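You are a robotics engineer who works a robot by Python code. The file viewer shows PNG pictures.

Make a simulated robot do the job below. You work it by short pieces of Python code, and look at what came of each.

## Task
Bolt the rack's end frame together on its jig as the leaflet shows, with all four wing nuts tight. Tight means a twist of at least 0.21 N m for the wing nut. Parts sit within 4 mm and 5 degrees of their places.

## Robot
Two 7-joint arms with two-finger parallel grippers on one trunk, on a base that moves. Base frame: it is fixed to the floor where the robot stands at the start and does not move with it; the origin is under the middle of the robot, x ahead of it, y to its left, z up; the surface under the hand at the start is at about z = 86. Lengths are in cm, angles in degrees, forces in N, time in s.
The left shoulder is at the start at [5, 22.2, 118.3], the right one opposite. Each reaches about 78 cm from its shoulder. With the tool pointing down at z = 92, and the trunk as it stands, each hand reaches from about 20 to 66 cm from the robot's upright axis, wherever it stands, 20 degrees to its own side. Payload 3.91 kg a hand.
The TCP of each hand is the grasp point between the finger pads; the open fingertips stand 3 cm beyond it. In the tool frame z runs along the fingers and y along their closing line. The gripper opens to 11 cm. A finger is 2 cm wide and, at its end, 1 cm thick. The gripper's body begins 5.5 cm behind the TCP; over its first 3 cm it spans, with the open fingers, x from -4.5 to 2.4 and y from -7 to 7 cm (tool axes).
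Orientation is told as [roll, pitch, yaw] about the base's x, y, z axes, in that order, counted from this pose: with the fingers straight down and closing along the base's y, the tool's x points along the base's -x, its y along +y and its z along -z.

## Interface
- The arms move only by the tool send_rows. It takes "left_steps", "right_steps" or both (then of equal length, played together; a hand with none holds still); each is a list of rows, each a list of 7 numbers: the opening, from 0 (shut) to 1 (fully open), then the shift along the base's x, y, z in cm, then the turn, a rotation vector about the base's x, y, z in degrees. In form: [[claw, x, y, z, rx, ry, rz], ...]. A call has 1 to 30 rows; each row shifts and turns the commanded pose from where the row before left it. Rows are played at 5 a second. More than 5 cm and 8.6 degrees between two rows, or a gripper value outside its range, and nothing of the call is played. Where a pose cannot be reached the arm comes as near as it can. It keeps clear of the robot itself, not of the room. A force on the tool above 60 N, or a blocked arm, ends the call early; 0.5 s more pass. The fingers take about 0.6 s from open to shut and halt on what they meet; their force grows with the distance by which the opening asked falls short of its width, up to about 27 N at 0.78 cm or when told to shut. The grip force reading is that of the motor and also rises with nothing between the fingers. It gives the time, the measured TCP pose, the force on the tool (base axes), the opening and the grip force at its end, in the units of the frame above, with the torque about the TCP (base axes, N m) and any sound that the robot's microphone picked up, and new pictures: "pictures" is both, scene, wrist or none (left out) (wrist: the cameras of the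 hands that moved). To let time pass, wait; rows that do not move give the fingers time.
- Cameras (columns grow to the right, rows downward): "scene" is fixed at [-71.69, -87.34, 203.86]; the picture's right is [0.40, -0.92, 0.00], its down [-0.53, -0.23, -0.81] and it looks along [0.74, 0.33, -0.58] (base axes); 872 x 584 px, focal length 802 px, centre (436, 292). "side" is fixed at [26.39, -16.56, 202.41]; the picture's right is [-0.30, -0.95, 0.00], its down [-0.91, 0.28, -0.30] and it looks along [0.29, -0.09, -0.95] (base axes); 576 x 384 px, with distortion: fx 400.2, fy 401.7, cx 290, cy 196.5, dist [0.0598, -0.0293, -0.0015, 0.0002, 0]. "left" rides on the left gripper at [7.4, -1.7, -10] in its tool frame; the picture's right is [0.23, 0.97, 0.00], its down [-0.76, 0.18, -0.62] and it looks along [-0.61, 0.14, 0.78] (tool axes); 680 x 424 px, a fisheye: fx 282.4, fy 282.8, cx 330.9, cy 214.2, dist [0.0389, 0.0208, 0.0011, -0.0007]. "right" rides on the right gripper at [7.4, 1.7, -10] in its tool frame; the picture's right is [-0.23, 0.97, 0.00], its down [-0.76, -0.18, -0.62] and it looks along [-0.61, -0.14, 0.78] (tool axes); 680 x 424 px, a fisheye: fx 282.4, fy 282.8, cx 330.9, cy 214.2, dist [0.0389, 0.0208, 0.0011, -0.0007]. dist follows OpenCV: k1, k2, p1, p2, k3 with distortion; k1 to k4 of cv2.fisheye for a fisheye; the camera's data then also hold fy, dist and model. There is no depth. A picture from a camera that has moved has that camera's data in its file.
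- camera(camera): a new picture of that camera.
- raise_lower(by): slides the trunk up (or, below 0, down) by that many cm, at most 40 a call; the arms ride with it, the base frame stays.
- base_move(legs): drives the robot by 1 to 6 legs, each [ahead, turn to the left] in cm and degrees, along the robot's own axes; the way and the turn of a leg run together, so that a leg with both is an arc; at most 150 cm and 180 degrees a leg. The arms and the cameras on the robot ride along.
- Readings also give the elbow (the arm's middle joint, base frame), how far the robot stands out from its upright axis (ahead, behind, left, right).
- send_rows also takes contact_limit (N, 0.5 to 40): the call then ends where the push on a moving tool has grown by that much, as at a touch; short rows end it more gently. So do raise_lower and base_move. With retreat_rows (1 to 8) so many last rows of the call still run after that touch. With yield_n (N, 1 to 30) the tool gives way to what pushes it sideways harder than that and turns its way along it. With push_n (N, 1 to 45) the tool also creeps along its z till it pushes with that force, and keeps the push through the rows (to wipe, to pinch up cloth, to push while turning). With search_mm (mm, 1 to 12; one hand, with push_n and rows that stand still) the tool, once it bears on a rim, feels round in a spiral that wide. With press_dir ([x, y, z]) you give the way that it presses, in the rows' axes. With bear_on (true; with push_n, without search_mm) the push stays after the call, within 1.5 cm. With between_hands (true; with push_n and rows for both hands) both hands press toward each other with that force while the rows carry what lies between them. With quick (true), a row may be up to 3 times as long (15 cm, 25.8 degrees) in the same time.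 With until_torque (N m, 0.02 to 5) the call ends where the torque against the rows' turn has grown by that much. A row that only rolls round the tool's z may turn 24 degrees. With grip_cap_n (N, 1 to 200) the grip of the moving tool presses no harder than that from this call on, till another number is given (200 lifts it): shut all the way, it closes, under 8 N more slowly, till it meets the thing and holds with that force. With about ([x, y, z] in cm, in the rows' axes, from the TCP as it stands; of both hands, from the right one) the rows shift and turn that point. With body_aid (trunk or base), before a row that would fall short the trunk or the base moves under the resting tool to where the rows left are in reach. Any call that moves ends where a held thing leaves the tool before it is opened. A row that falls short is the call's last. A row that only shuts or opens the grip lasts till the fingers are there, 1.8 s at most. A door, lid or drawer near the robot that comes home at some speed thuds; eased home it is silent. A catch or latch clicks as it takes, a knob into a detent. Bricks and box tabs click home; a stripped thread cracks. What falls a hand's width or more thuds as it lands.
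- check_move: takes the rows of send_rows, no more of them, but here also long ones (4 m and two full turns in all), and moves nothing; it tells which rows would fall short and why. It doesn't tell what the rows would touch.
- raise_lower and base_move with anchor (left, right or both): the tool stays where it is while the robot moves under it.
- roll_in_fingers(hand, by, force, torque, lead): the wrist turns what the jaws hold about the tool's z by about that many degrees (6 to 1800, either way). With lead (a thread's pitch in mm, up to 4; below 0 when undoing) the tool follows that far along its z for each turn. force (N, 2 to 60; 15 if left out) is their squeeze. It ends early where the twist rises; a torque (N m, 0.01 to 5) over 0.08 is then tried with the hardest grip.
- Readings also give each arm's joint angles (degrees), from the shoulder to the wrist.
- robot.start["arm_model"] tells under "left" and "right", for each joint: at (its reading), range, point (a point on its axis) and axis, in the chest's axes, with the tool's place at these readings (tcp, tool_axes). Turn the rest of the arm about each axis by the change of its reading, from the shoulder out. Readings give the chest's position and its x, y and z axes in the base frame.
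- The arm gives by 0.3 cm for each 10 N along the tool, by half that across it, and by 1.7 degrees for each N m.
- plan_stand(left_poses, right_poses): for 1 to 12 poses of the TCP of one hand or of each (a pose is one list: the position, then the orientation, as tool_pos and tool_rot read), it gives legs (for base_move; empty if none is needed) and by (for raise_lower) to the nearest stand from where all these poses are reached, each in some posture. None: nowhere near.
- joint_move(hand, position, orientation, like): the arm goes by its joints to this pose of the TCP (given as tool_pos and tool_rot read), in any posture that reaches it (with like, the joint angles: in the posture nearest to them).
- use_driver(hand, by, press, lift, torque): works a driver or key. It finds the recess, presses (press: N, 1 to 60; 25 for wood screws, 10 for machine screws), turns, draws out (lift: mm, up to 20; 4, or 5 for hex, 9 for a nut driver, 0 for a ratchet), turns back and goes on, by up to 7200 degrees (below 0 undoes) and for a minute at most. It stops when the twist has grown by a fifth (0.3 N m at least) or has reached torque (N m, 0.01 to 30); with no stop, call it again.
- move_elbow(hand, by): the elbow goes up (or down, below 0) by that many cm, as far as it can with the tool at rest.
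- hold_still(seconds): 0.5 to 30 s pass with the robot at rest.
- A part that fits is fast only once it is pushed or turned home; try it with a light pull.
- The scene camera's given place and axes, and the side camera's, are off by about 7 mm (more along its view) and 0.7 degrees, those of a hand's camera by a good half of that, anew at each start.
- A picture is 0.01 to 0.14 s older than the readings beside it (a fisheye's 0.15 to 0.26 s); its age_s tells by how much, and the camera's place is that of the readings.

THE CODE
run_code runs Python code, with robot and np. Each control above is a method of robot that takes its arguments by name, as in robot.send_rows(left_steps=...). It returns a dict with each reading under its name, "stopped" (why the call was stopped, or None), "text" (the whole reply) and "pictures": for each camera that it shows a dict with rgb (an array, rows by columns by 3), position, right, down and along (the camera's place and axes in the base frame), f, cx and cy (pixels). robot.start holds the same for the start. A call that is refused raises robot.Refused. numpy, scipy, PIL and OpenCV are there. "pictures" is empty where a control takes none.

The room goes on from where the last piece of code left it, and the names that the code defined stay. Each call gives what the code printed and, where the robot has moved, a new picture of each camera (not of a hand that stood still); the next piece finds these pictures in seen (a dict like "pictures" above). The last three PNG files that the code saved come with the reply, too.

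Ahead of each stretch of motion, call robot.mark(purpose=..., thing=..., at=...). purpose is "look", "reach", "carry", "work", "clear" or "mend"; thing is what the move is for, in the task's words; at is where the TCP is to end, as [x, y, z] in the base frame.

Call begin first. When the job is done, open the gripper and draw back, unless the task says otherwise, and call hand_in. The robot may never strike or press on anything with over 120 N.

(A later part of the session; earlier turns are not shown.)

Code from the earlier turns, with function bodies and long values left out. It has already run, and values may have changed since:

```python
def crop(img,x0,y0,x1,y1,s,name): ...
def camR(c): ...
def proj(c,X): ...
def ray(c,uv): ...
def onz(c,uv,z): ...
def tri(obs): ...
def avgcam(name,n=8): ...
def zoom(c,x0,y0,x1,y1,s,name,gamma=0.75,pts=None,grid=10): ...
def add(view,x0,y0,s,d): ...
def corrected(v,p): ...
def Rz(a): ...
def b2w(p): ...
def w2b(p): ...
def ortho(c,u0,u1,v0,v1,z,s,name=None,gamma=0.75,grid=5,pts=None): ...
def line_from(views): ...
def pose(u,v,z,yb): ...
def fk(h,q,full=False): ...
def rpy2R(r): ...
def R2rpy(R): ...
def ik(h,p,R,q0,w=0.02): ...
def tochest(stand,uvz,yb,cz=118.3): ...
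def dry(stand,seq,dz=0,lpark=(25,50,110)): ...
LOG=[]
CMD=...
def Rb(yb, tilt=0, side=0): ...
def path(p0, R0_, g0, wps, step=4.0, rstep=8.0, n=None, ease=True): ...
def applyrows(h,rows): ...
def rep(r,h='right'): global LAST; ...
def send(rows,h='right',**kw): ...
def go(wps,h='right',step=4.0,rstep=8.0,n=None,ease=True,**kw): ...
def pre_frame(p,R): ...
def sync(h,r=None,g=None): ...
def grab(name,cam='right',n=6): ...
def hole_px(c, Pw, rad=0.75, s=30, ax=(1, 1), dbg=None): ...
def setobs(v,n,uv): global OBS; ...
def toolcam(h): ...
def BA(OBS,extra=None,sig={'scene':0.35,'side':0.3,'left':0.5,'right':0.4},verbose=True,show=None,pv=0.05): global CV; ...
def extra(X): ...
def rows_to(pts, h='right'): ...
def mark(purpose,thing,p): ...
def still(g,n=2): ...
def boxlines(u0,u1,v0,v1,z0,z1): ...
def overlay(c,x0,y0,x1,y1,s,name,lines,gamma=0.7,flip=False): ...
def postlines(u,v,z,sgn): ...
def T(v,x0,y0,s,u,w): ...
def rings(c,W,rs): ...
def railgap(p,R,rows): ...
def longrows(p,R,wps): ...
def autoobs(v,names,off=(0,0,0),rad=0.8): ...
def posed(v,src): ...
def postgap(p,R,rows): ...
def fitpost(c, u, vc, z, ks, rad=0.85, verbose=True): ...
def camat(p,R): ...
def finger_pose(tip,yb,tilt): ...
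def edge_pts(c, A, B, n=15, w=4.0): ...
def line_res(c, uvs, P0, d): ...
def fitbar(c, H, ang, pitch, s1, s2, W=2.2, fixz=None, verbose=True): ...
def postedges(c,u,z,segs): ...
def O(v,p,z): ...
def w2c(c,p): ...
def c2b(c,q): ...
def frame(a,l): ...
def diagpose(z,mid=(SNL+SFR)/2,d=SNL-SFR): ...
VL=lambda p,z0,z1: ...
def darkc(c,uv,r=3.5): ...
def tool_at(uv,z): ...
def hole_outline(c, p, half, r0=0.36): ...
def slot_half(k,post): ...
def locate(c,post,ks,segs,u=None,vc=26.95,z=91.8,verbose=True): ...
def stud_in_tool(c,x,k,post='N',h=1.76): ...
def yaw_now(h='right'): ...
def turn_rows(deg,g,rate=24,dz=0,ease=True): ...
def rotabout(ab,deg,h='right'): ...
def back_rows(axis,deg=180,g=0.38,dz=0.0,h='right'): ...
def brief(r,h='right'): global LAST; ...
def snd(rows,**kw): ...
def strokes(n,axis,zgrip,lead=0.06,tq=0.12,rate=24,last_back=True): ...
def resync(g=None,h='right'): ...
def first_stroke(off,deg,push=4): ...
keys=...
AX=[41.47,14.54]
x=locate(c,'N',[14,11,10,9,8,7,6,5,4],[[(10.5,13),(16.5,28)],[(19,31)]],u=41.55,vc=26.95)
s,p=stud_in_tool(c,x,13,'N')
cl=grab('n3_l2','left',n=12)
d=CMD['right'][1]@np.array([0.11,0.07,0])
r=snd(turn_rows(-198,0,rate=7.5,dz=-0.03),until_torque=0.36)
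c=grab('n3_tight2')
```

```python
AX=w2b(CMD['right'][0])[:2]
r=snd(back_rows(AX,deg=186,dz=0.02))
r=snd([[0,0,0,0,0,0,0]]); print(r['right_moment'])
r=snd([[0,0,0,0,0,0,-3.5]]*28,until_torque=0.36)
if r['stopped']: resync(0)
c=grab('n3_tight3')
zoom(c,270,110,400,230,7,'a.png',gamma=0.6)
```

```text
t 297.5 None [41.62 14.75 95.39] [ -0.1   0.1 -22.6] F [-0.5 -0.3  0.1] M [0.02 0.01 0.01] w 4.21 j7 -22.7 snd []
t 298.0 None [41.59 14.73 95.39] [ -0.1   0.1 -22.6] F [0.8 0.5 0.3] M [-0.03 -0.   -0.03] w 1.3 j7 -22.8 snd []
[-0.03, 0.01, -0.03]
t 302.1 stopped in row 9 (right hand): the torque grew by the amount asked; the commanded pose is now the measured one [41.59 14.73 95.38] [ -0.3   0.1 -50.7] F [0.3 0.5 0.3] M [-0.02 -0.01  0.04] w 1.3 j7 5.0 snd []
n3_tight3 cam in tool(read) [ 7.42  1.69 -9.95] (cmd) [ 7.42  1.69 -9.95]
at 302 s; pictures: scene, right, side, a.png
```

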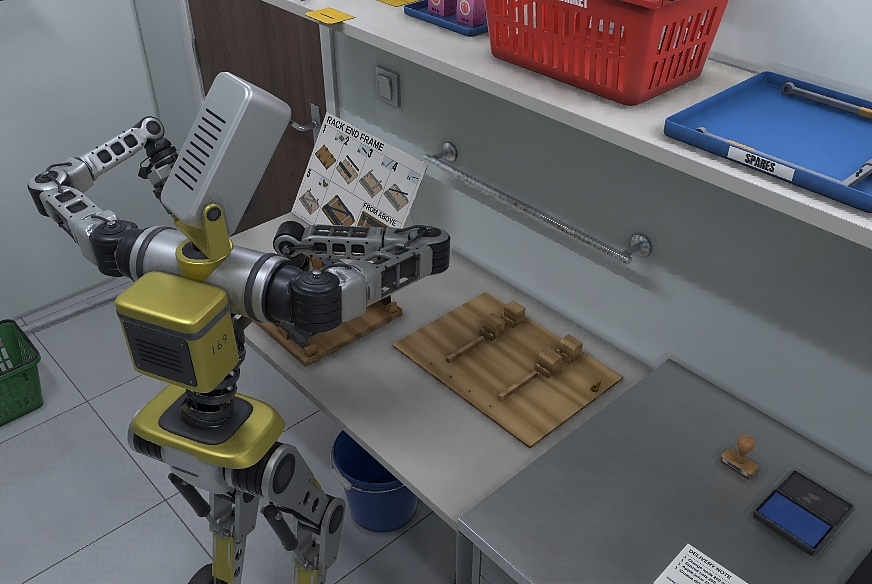

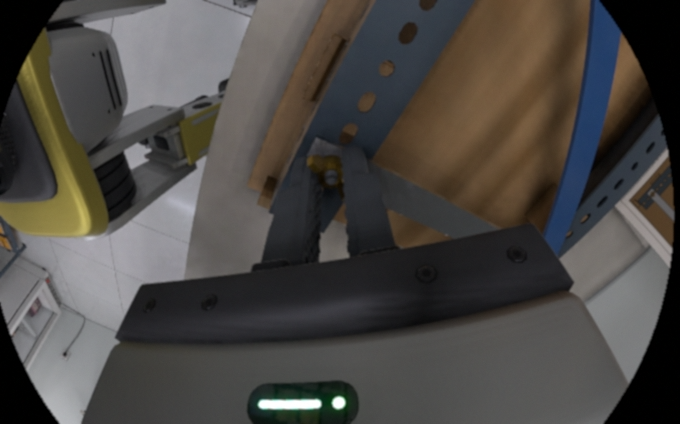

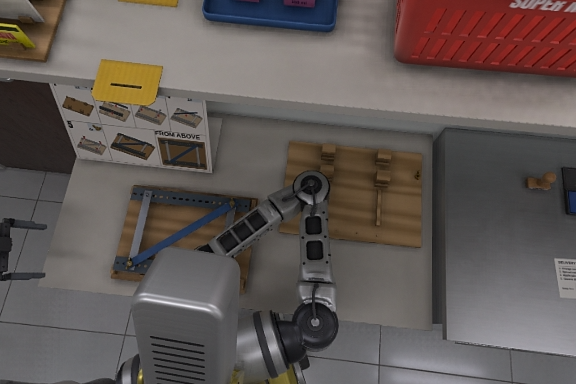

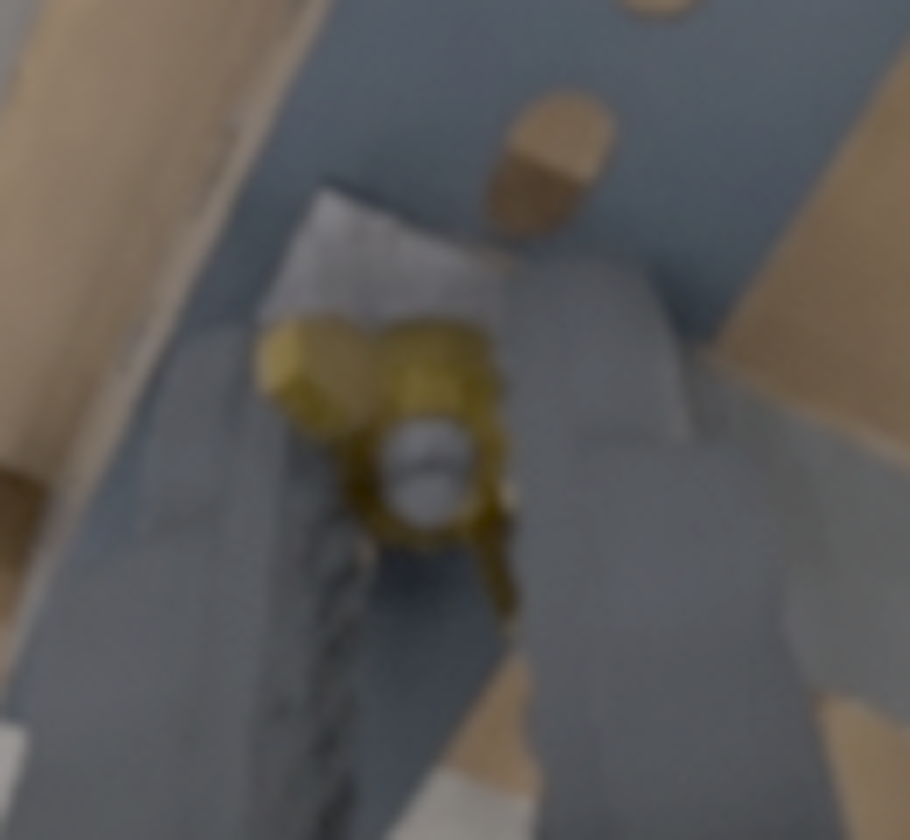

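```python
r=snd([[0,0,0,0,0,0,-2.0]]*2)
```

```text
t 302.7 None [41.58 14.73 95.38] [ -0.2   0.2 -53.8] F [0.5 0.  0.1] M [ 0.06 -0.03  0.4 ] w 1.34 j7 8.3 snd []
at 303 s; pictures: scene, right, side
```

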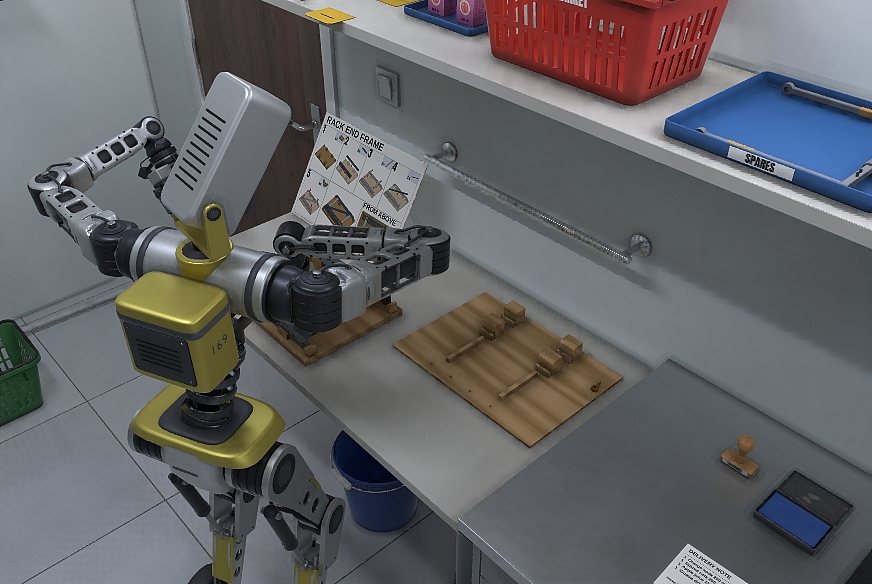

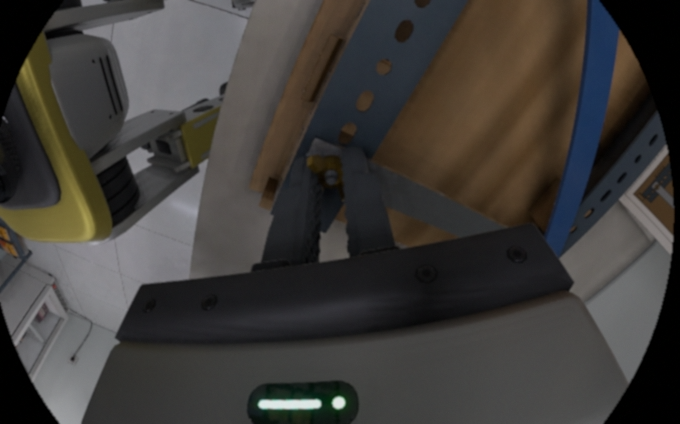

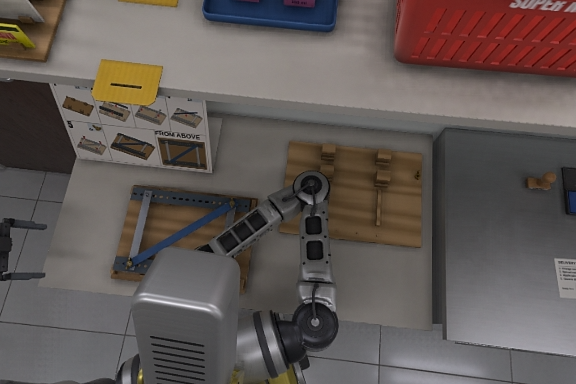

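```python
p0=w2b(CMD['right'][0]); pN4=np.array([78.17,-39.55,89.92])
for yw in (-2,-15,-182):
    R4=Rb(yw)
    wps=[(p0+[0,0,2.6],CMD['right'][1],0.3),(p0+[4,-6,4.2],Rb(-54+(yw+54)*0.1),0.28),([60,-15,99.5],Rb(-54+(yw+54)*0.5),0.23),(pN4+[-3,3,7.0],Rb(-54+(yw+54)*0.9),0.23),(pN4+[0,0,2.3],R4,0.23),(pN4,R4,0.23)]
    ck=robot.check_move(right_steps=longrows(CMD['right'][0],CMD['right'][1],wps)); print(yw,ck['text'][:600])
# heading of the forearm at the last nut
sh=w2b(np.array(LAST['chest position'])+np.array([5.4,-22.1,0])); print('shoulder',sh,'dist',np.linalg.norm(pN4[:2]-sh[:2]))
```

```text
-2 right hand would fall short: row 5, 6 (row 5: joint 7 at its end (1 is at the shoulder); short by 5.1 cm and 5.0 degrees; another posture of the arm reaches the last pose; with body_aid the robot looks for a place from which the rows are in reach)
-15 right hand would fall short: row 5, 6 (row 5: joint 7 at its end (1 is at the shoulder); short by 0.5 cm and 0.0 degrees; another posture of the arm reaches the last pose; with body_aid the robot looks for a place from which the rows are in reach)
-182 every row is in reach
shoulder [ 30.97326283 -10.30020337 117.84      ] dist 55.52551307268785
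at 303 s; pictures: scene, side
```

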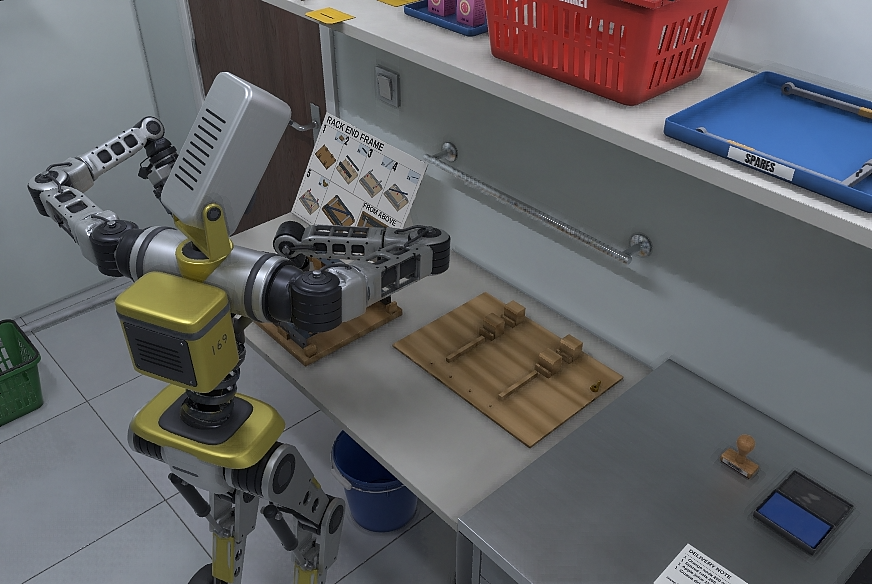

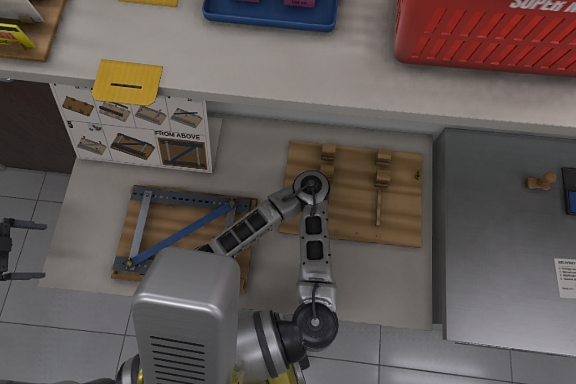

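```python
cs=grab('side_b','side'); csc=grab('scene_b','scene')
ortho(cs,70,100,-50,-15,86,22,'a.png')
ortho(csc,70,100,-50,-15,86,22,'b.png')
```

```text
at 303 s; pictures: a.png, b.png
```

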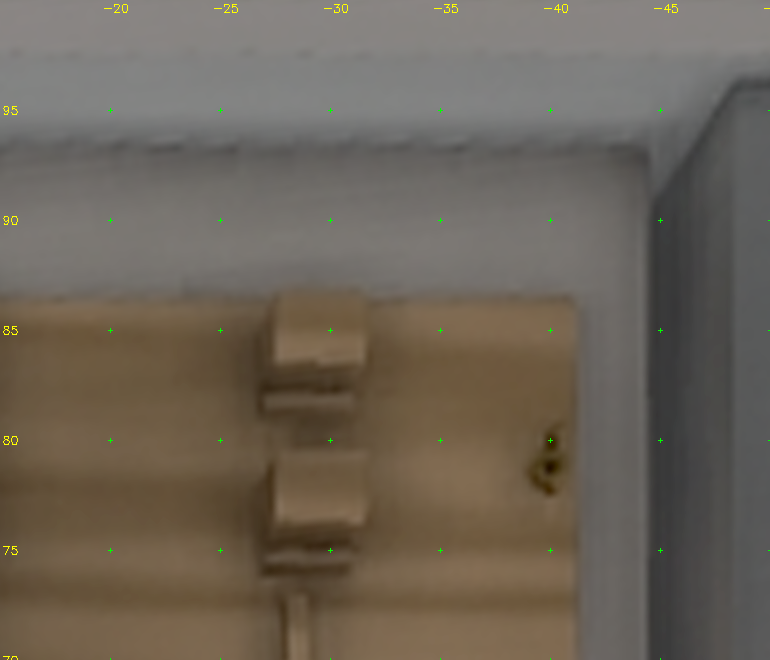

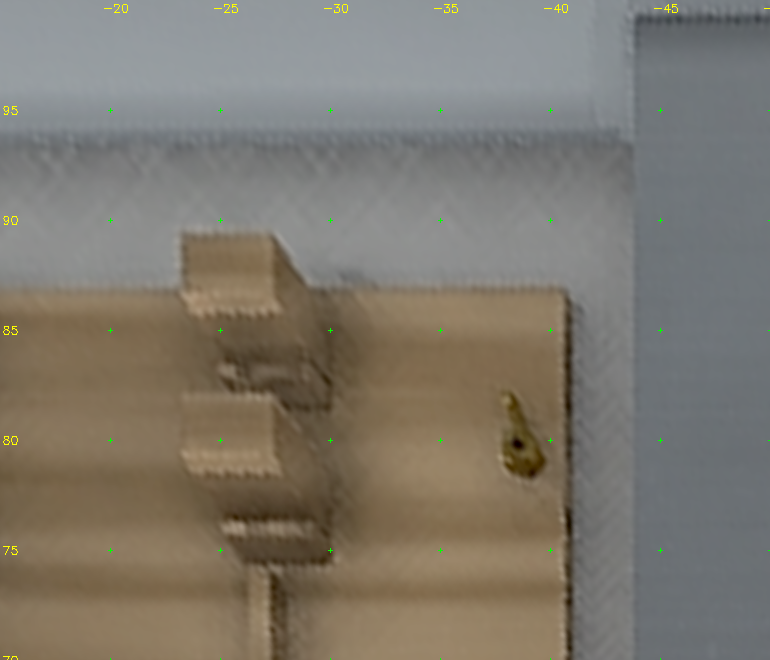

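```python
R4=Rb(-182)
wps=[(p0+[0,0,2.6],CMD['right'][1],0.3),(p0+[3.5,-6,4.0],Rb(-68),0.28),([57,-17,98.5],Rb(-125),0.23),([71,-36.5,94.8],Rb(-175),0.23),(pN4+[0,0,2.3],R4,0.23)]
ck=robot.check_move(right_steps=longrows(CMD['right'][0],CMD['right'][1],wps)); print(ck['text'][:400])
assert ck['text'].startswith('every')
mark('clear','third wing nut',p0+[0,0,2.6])
r=snd([[0.3,0,0,0,0,0,0]])
mark('reach','fourth wing nut',pN4)
r=go(wps,step=4.5,pictures='none')
r=robot.hold_still(seconds=0.5); rep(r)
c=grab('n4_hover')
zoom(c,270,90,400,210,7,'a.png',gamma=0.6)
```

```text
right hand would fall short: row 3 (row 3: joint 4 at its end (1 is at the shoulder); short by 23.4 cm and 47.0 degrees; another posture of the arm reaches the last pose; with body_aid the robot looks for a place from which the rows are in reach)
Traceback (most recent call last):
  File "code117", line 4, in <module>
    assert ck['text'].startswith('every')
           ~~~~~~~~~~~~~~~~~~~~~^^^^^^^^^
AssertionError
at 303 s; pictures: scene, side
```

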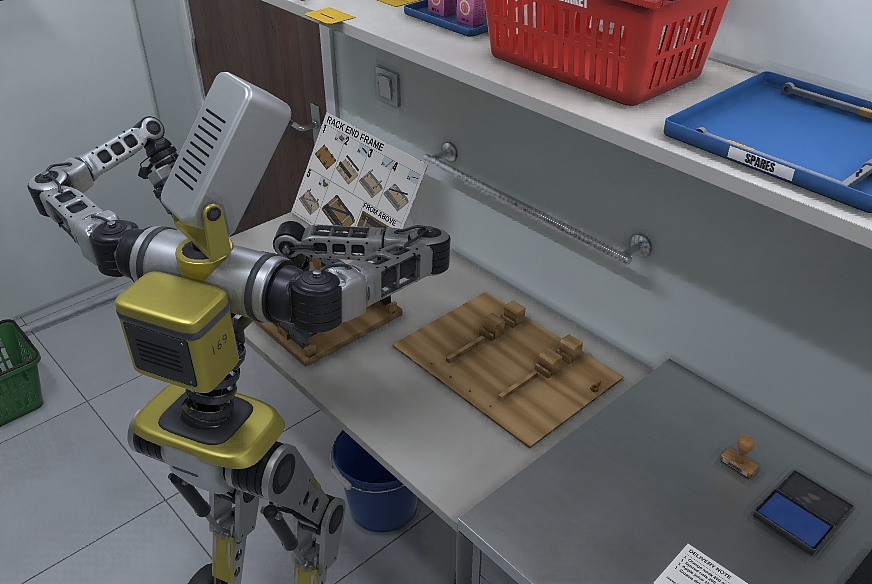

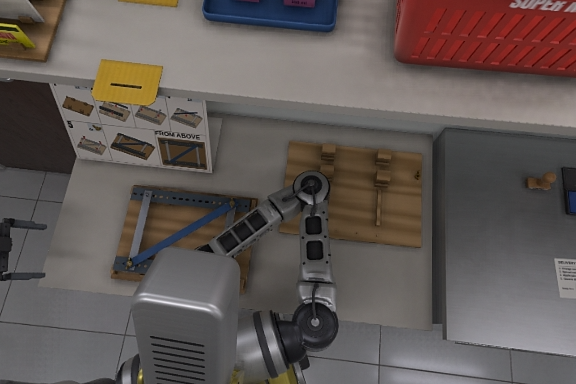

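```python
wps=[(p0+[0,0,2.6],CMD['right'][1],0.3),(p0+[6,-3.5,4.0],Rb(-68),0.28),([62,-10,98.5],Rb(-122),0.23),([72,-35,94.8],Rb(-174),0.23),(pN4+[0,0,2.3],R4,0.23)]
rows=path(CMD['right'][0],CMD['right'][1],0.3,[(b2w(p),R,g) for p,R,g in wps],4.5,8.0)
ck=robot.check_move(right_steps=rows); print(len(rows),ck['text'][:400])
assert ck['text'].startswith('every')
mark('clear','third wing nut',p0+[0,0,2.6])
r=snd([[0.3,0,0,0,0,0,0]])
mark('reach','fourth wing nut',pN4)
r=send(rows,pictures='none')
r=robot.hold_still(seconds=0.5); rep(r)
c=grab('n4_hover')
zoom(c,270,90,400,210,7,'a.png',gamma=0.6)
```

```text
19 every row is in reach
t 303.2 None [41.59 14.72 95.38] [ -0.2   0.1 -54.8] F [0.1 0.1 0.5] M [ 0.01  0.02 -0.03] w 3.32 j7 9.3 snd []
t 307.5 stopped: None | bench [ 78.28 -39.52  92.18] rpy [ -0.2  -0.1 178. ] cmd [ 78.17 -39.55  92.22] [  0.   0. 178.]
   F [0.  0.4 0.5] M [-0.01  0.01  0.02] w 2.55 gf 0.0 q [72.4, 77.1, -82.1, 43.0, -85.7, 80.9, -7.8] elb [ 51. -33. 116.] chest [18.7, 0.17, 117.93]
    ["right joints allow a turn about the tool's z of: [180.0, -160.0]", 'stops so far: 1']
t 308.0 stopped: None | bench [ 78.3  -39.5   92.19] rpy [  0.    0.1 178. ] cmd [ 78.17 -39.55  92.22] [  0.   0. 178.]
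   F [-0.7  0.7 -0.3] M [ 0.   -0.01 -0.03] w 2.55 gf 0.0 q [72.4, 77.3, -82.1, 43.4, -85.8, 80.8, -7.6] elb [ 50. -33. 115.] chest [18.71, 0.17, 117.93]
    ['stops so far: 1']
n4_hover cam in tool(read) [ 7.14  1.77 -9.99] (cmd) [ 7.25  1.72 -9.97]
at 308 s; pictures: scene, right, side, a.png
```

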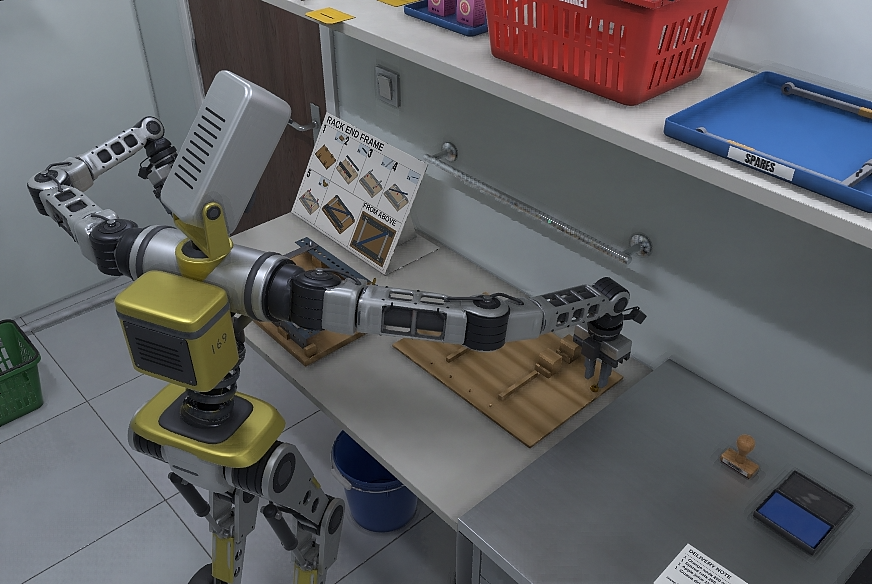

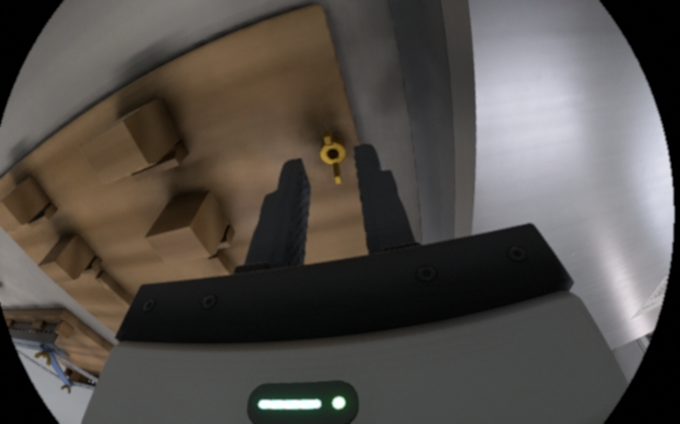

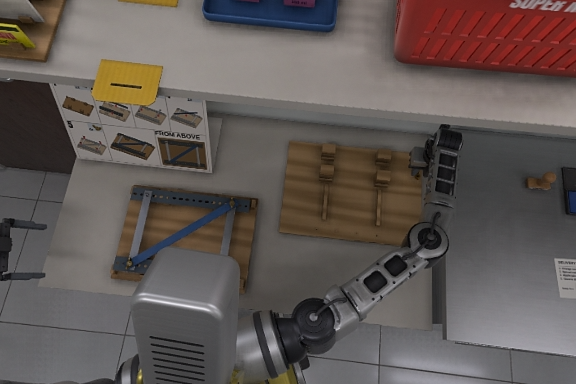

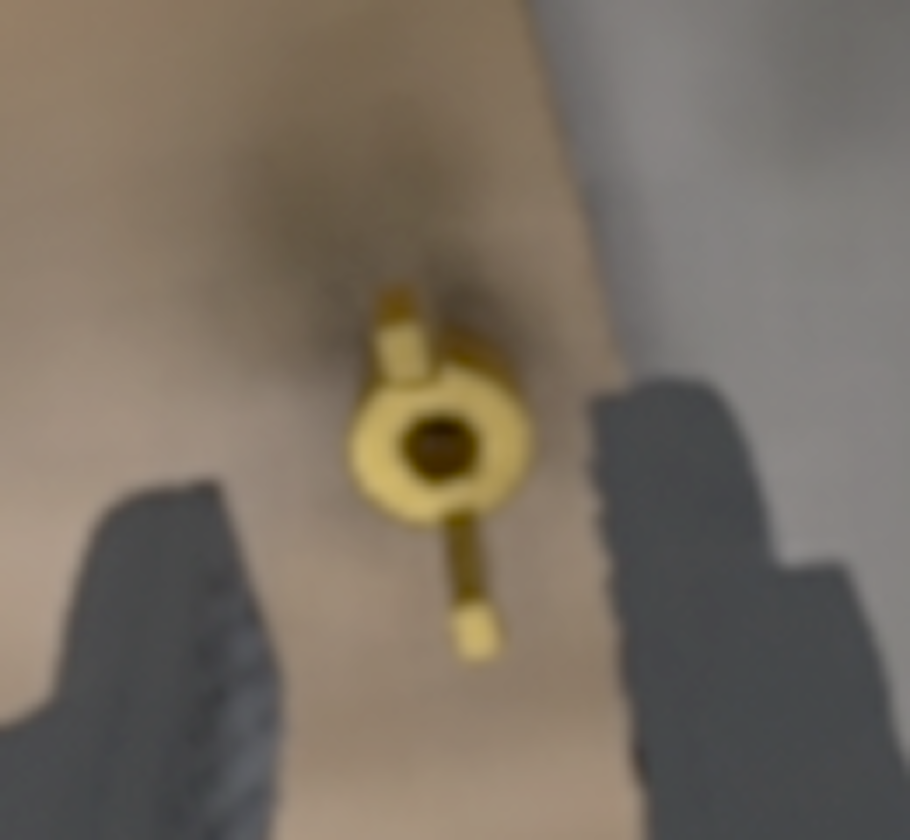

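```python
t=tool_at((332.9,153.9),4.66); print(t)
br=w2b(onz(csc,(386,273),86.2)); bl=w2b(onz(csc,(291,212),86.2)); print('leaflet foot',br,bl)
for z in (100,104,108,112): print(z,np.round(w2b(onz(csc,(428,160),z)),1),np.round(w2b(onz(csc,(326,113),z)),1))
pG=pN4+w2b(R4@np.array([t[0]+0.06,t[1],0])); pG[2]=89.92; print(pG)
RS=Rb(30); pS=np.array([61.6,39.25,97.15])
wps=[(pG+[0,0,2.0],R4,0),([73,-37,95.5],Rb(-172),0),([66,-15,99.5],Rb(-118),0),([61,18,100],Rb(-28),0),(pS+[-0.2,-2,1.8],Rb(22),0),(pS,RS,0)]
rows=path(b2w(pG),R4,0,[(b2w(p),R,g) for p,R,g in wps],4.3,8.2); print(len(rows))
ck=robot.check_move(right_steps=longrows(CMD['right'][0],CMD['right'][1],[(pG,R4,0)]+wps+[(pS+[0,0,-1.3],Rb(-70),0),(pS+[0,0,-1.6],Rb(-160),0),(pS+[0,0,-1.9],Rb(-250),0),(pS+[0,0,-1.9],Rb(-160),0.38),(pS+[0,0,-1.9],Rb(-70),0.38)])); print(ck['text'][:600])
```

```text
[-0.00923455  0.10108108  4.66      ]
leaflet foot [73.43337442 23.94618556 86.2       ] [72.59283349 65.63859479 86.2       ]
100 [105.2  43.3 100. ] [102.8  88.5 100. ]
104 [100.   37.4 104. ] [ 97.7  80.9 104. ]
108 [ 94.8  31.6 108. ] [ 92.5  73.3 108. ]
112 [ 89.5  25.7 112. ] [ 87.4  65.7 112. ]
[ 78.21720685 -39.6527912   89.92      ]
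28
every row is in reach
at 308 s; pictures: scene, side
```

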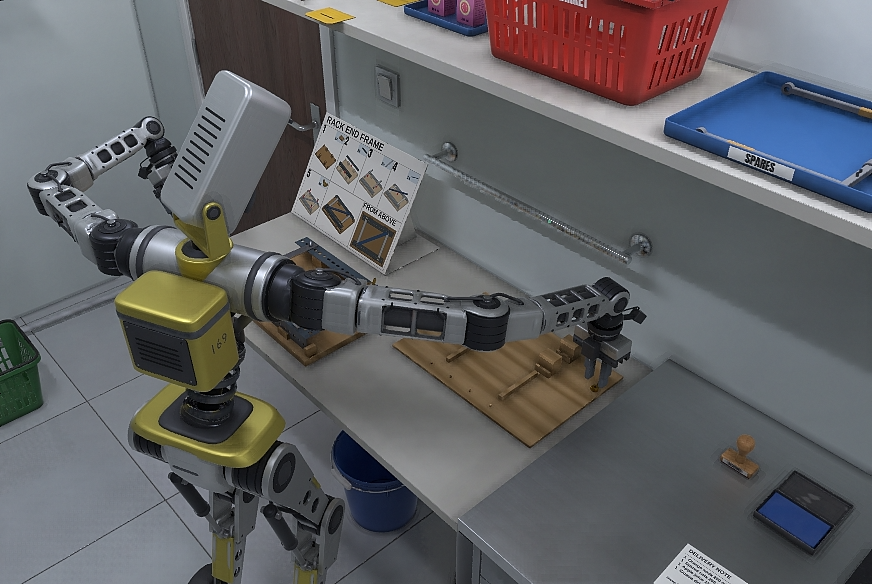

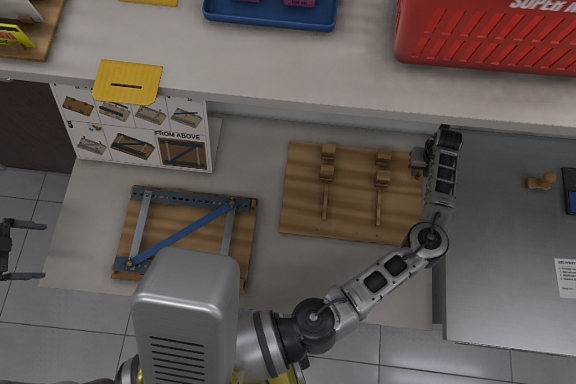

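```python
r=go([(pG,R4,0.23)],step=1.2,contact_limit=4,pictures='none')
assert not r['stopped']
r=snd([[0,0,0,0,0,0,0]])
assert 1.25<r['right_grip_width']<1.5
rows=path(*CMD['right'],[(b2w(p),R,g) for p,R,g in wps],4.3,8.2)
ck=robot.check_move(right_steps=rows); print(len(rows),ck['text'][:400])
assert ck['text'].startswith('every')
mark('carry','fourth wing nut',pS+[0,0,-1.3])
r=send(rows,pictures='none')
r=robot.hold_still(seconds=0.5); rep(r)
c=grab('n4_FL')
zoom(c,270,100,400,220,7,'a.png',gamma=0.6)
ortho(c,55,68,20,46,91.8,40,'b.png',gamma=0.6,grid=2)
```

```text
t 309.4 stopped: None | bench [ 78.01 -39.8   89.85] rpy [  0.   0. 178.] cmd [ 78.22 -39.65  89.92] [  0.   0. 178.]
   F [ 0.  -0.1 -0.3] M [-0.02 -0.01  0.  ] w 2.55 gf 0.1 q [68.8, 75.6, -82.5, 40.9, -83.4, 77.6, -9.0] elb [ 51. -32. 115.] chest [18.7, 0.17, 117.93]
    ["right joints allow a turn about the tool's z of: [180.0, -160.0]", 'stops so far: 1']
t 309.9 None [ 78.01 -39.79  89.84] [  0.   0. 178.] F [-0.6 -0.4  0.1] M [-0.01 -0.    0.  ] w 1.41 j7 -9.0 snd []
28 every row is in reach
t 315.9 stopped: None | bench [61.7  39.26 97.  ] rpy [ 0.1 -0.1 29.8] cmd [61.6  39.25 97.15] [ 0.  0. 30.]
   F [ 0.1  0.3 -0.8] M [0.02 0.02 0.01] w 1.41 gf 27.2 q [87.1, -22.6, -85.0, 22.0, -96.6, 89.6, -140.6] elb [ 49.  13. 117.] chest [18.77, 0.16, 117.69]
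    ["right joints allow a turn about the tool's z of: [310.0, -30.0]", 'stops so far: 1']
t 316.4 stopped: None | bench [61.69 39.26 97.03] rpy [ 0.2 -0.1 29.6] cmd [61.6  39.25 97.15] [ 0.  0. 30.]
   F [0.1 0.3 0.1] M [-0.01  0.02  0.  ] w 1.41 gf 26.7 q [87.1, -22.5, -85.0, 22.1, -96.6, 89.7, -140.4] elb [ 49.  13. 117.] chest [18.76, 0.18, 117.69]
    ['stops so far: 1']
n4_FL cam in tool(read) [  7.39   1.73 -10.15] (cmd) [  7.31   1.71 -10.02]
at 316 s; pictures: scene, right, side, a.png, b.png
```

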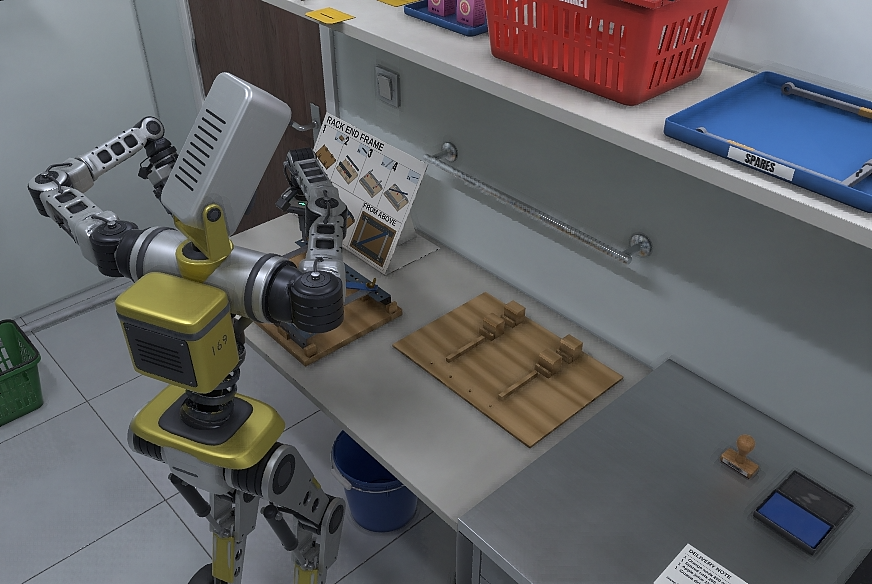

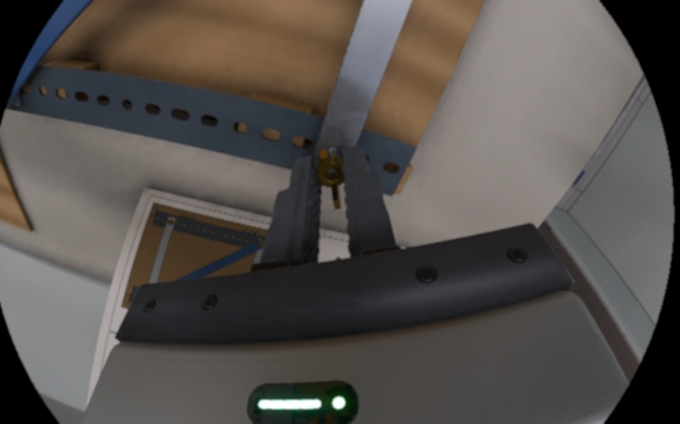

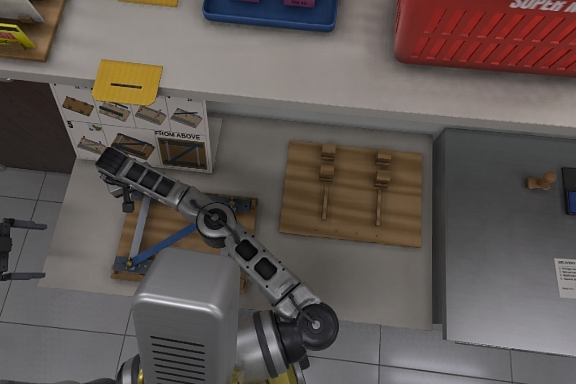

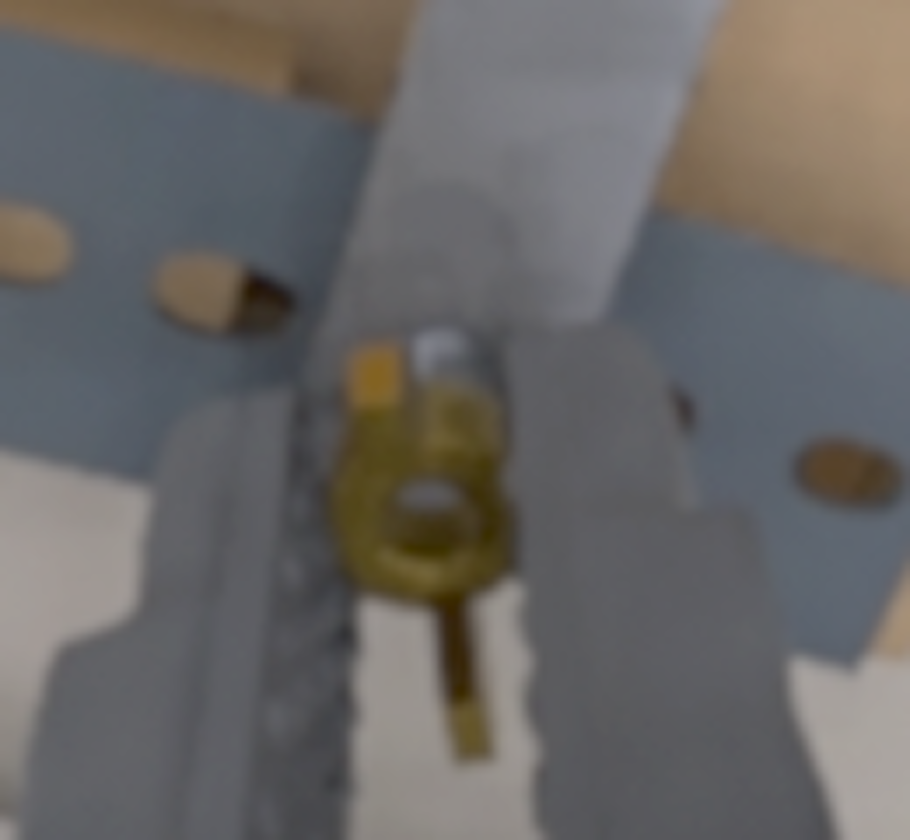

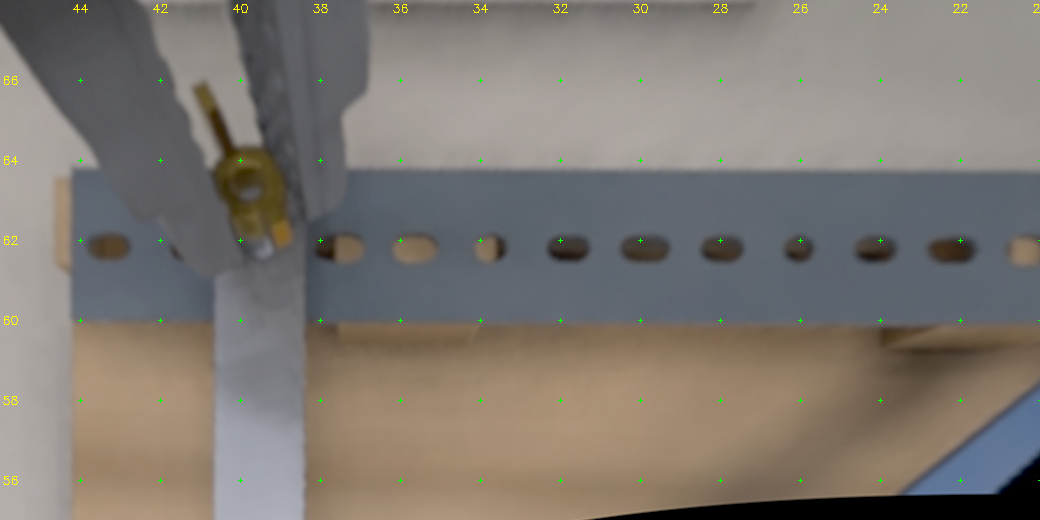

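```python
KF=[-2,2,3,4,5,6,7,8,9]; SF=[[(24.5,33.5),(41.2,43.8)],[(21,36)]]
x=locate(c,'F',KF,SF,u=61.8,vc=27.0)
s,p=stud_in_tool(c,x,0,'F'); print(s,p)
print('nut',tool_at((270+428/7,100+517/7),2.32))
zoom(c,290,130,370,220,10,'b.png',gamma=0.5,pts=proj(c,b2w(np.array([p,p-[0,0,1.44],p-[0,0,1.76]]))))
```

```text
post [61.76 27.06 91.92  0.2  -0.01] v res [-0.03 -0.01  0.01  0.    0.   -0.    0.    0.01  0.01] u res [-0.04 -0.05 -0.05 -0.05 -0.05 -0.05 -0.04 -0.04 -0.06] edge rms 0.19
[-0.12231879  0.12509929  3.4904274 ] [61.74179471 39.44601303 93.68241346]
nut [0.05796536 0.0130863  2.32      ]
at 316 s; pictures: b.png
```

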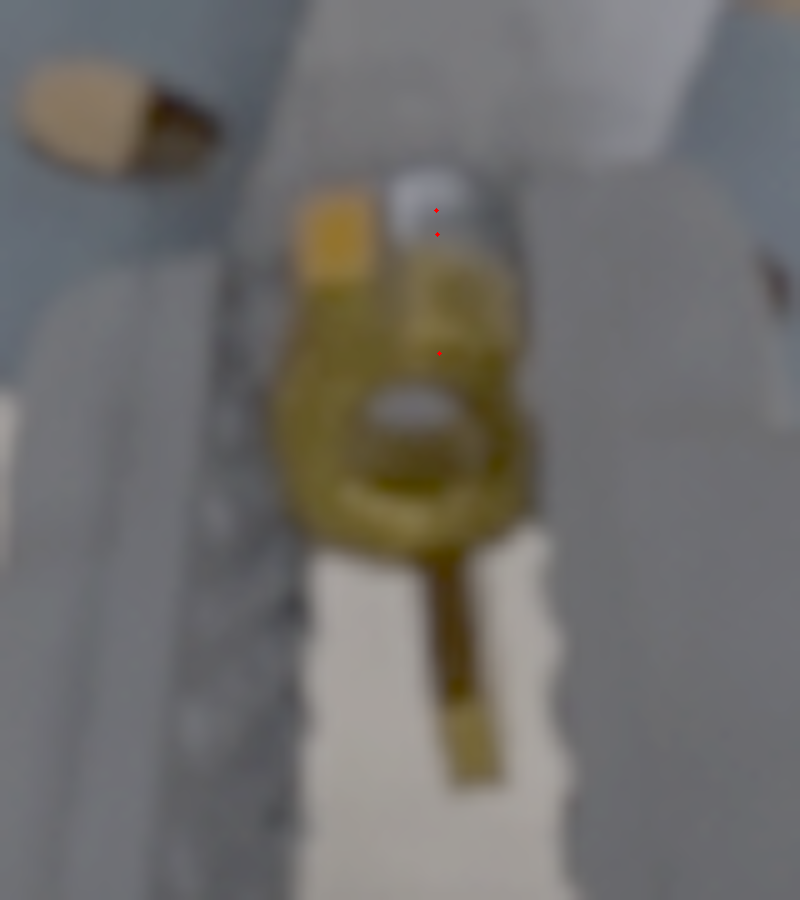

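```python
p0=w2b(CMD['right'][0]); d=w2b(RS@np.array([-0.18,0.10,0])); print(d)
pts=[(p0+d+[0,0,-0.08],RS,0)]+[(p0+d+[0,0,-0.08-0.17*i],RS,0) for i in range(1,10)]
r=send(rows_to(pts),contact_limit=3,pictures='none')
r=robot.hold_still(seconds=0.5); rep(r)
c=grab('n4_FL1')
zoom(c,270,110,400,230,7,'a.png',gamma=0.6)
x=locate(c,'F',KF,SF,u=61.8,vc=27.0)
s,p=stud_in_tool(c,x,0,'F'); print(s,p)
```

```text
[0.10588457 0.17660254 0.        ]
t 318.8 stopped: stopped in row 9 (right hand): the force on the tool changed by as much as was asked; the commanded pose now lies on the row's line, as far along as the tool got | bench [61.51 39.42 96.06] rpy [ 0.2  0.  29.6] cmd [61.71 39.43 95.54] [ 0.  0. 30.]
   F [ 0.7 -0.3 -0.8] M [-0.   -0.02 -0.03] w 1.41 gf 27.1 q [87.0, -24.2, -91.2, 18.7, -90.8, 87.3, -142.0] elb [ 49.  14. 116.] chest [18.69, 0.23, 117.75]
    ["right joints allow a turn about the tool's z of: [310.0, -20.0]", 'stops so far: 1', "stopped in row 9 (right hand): the force on the tool changed by as much as was asked; the commanded pose now lies on the row's line, as far along as the tool got"]
t 319.3 stopped: None | bench [61.51 39.42 96.09] rpy [ 0.2  0.  29.6] cmd [61.71 39.43 95.54] [ 0.  0. 30.]
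   F [-0.7 -0.9  0.2] M [ 0.04 -0.01  0.01] w 1.41 gf 27.4 q [87.0, -24.2, -91.2, 18.7, -90.8, 87.3, -142.0] elb [ 49.  13. 116.] chest [18.69, 0.24, 117.75]
    ['stops so far: 1']
n4_FL1 cam in tool(read) [ 7.2   1.46 -9.8 ] (cmd) [  7.36   1.56 -10.36]
post [61.89 26.96 91.76  0.06  0.07] v res [-0.02 -0.03  0.01 -0.   -0.    0.    0.01  0.01  0.01] u res [-0.03 -0.04 -0.04 -0.05 -0.05 -0.05 -0.05 -0.05 -0.06] edge rms 0.21
[-0.02115729  0.02021988  2.37550626] [61.84333645 39.34243452 93.53317806]
at 319 s; pictures: scene, right, side, a.png
```

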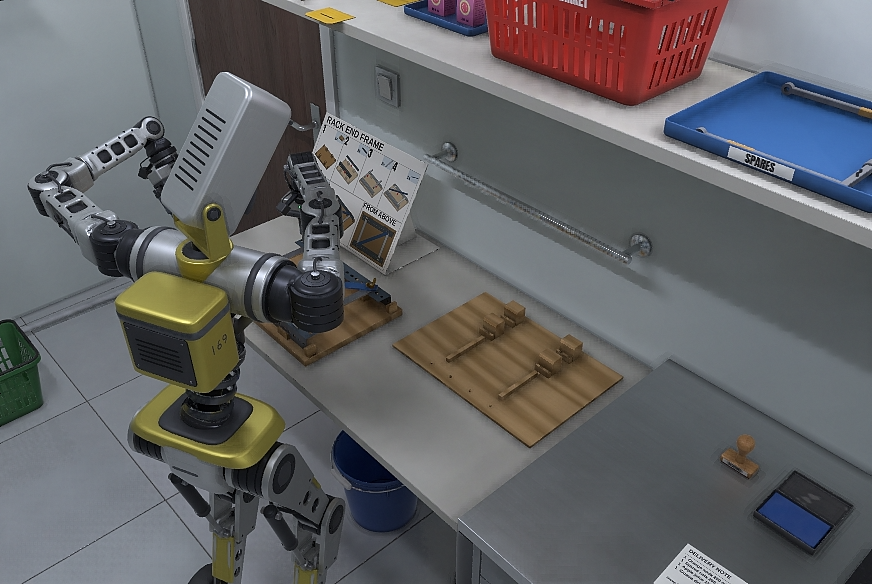

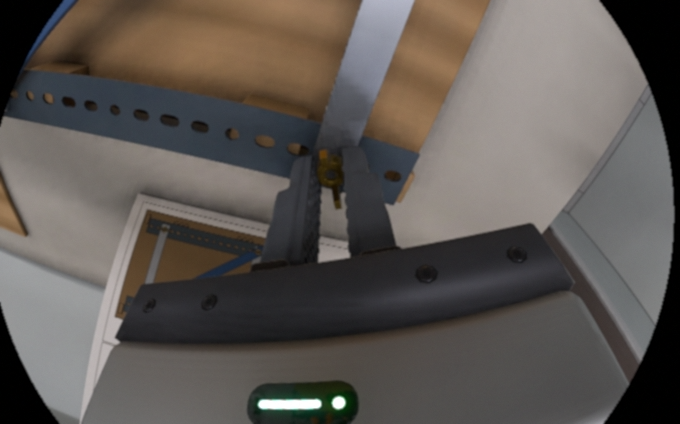

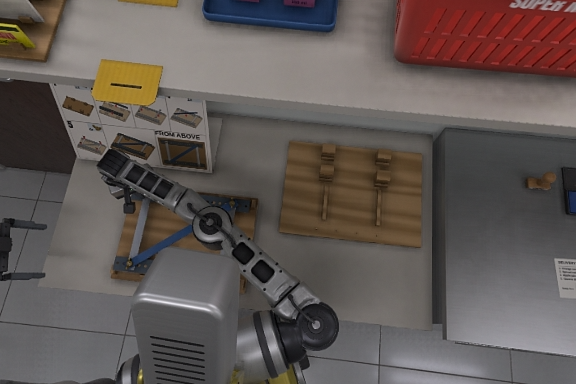

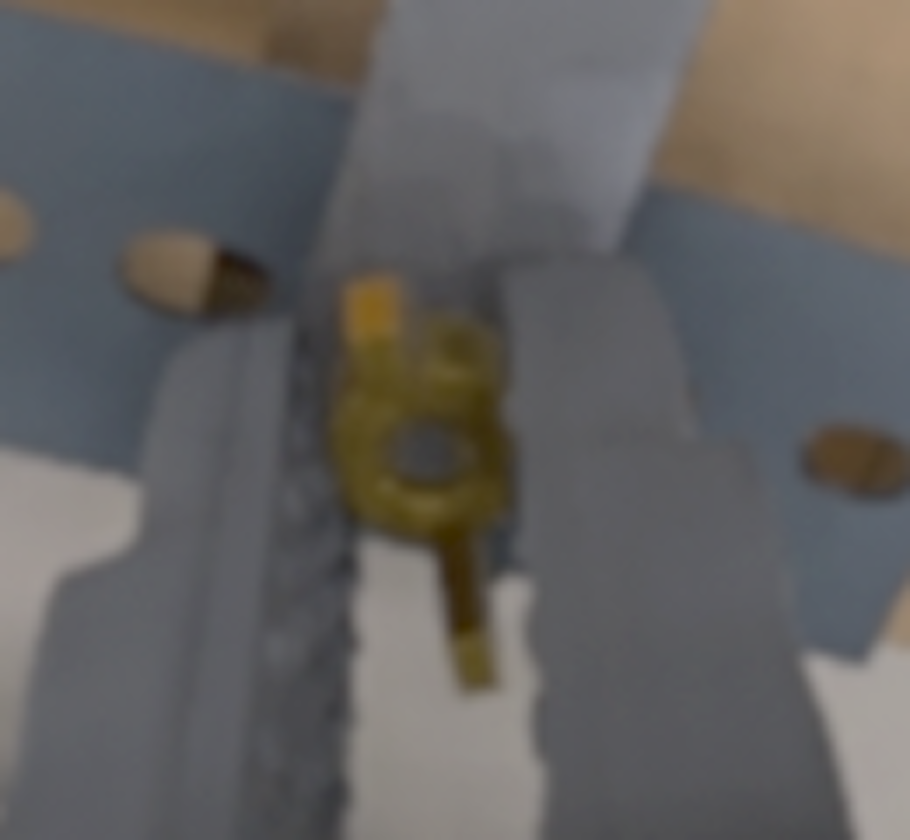

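```python
CMD['right'][0][2]=96.0
mark('work','fourth wing nut',[61.7,39.35,95.4])
r,AX=first_stroke((0.03,0.02),280); print(AX)
assert not r['stopped']
print('cmd z est',CMD['right'][0][2])
r=snd(back_rows(AX,dz=0.0))
r=robot.hold_still(seconds=0.5); brief(r)
c=grab('n4_open1')
zoom(c,270,110,400,230,7,'a.png',gamma=0.6)
ortho(c,55,68,20,46,91.8,40,'b.png',gamma=0.6,grid=2)
```

```text
t 322.8 None [61.73 39.41 95.69] [ -0.3  -0.2 109.8] F [2.9 1.5 3.7] M [ 0.05 -0.04  0.04] w 1.32 j7 138.1 snd []
[61.66990381 39.42892305]
cmd z est 95.505
t 326.3 None [61.55 39.18 95.51] [  0.1   0.  -70. ] F [ 0.1 -0.6  0.1] M [ 0.03 -0.01 -0.02] w 4.23 j7 -41.4 snd []
t 326.8 None [61.53 39.2  95.5 ] [  0.1   0.  -70. ] F [ 0.4 -0.  -0.8] M [ 0.   -0.01  0.01] w 4.23 j7 -41.3 snd []
n4_open1 cam in tool(read) [ 7.5   1.78 -9.87] (cmd) [ 7.33  1.56 -9.86]
at 327 s; pictures: scene, right, side, a.png, b.png
```

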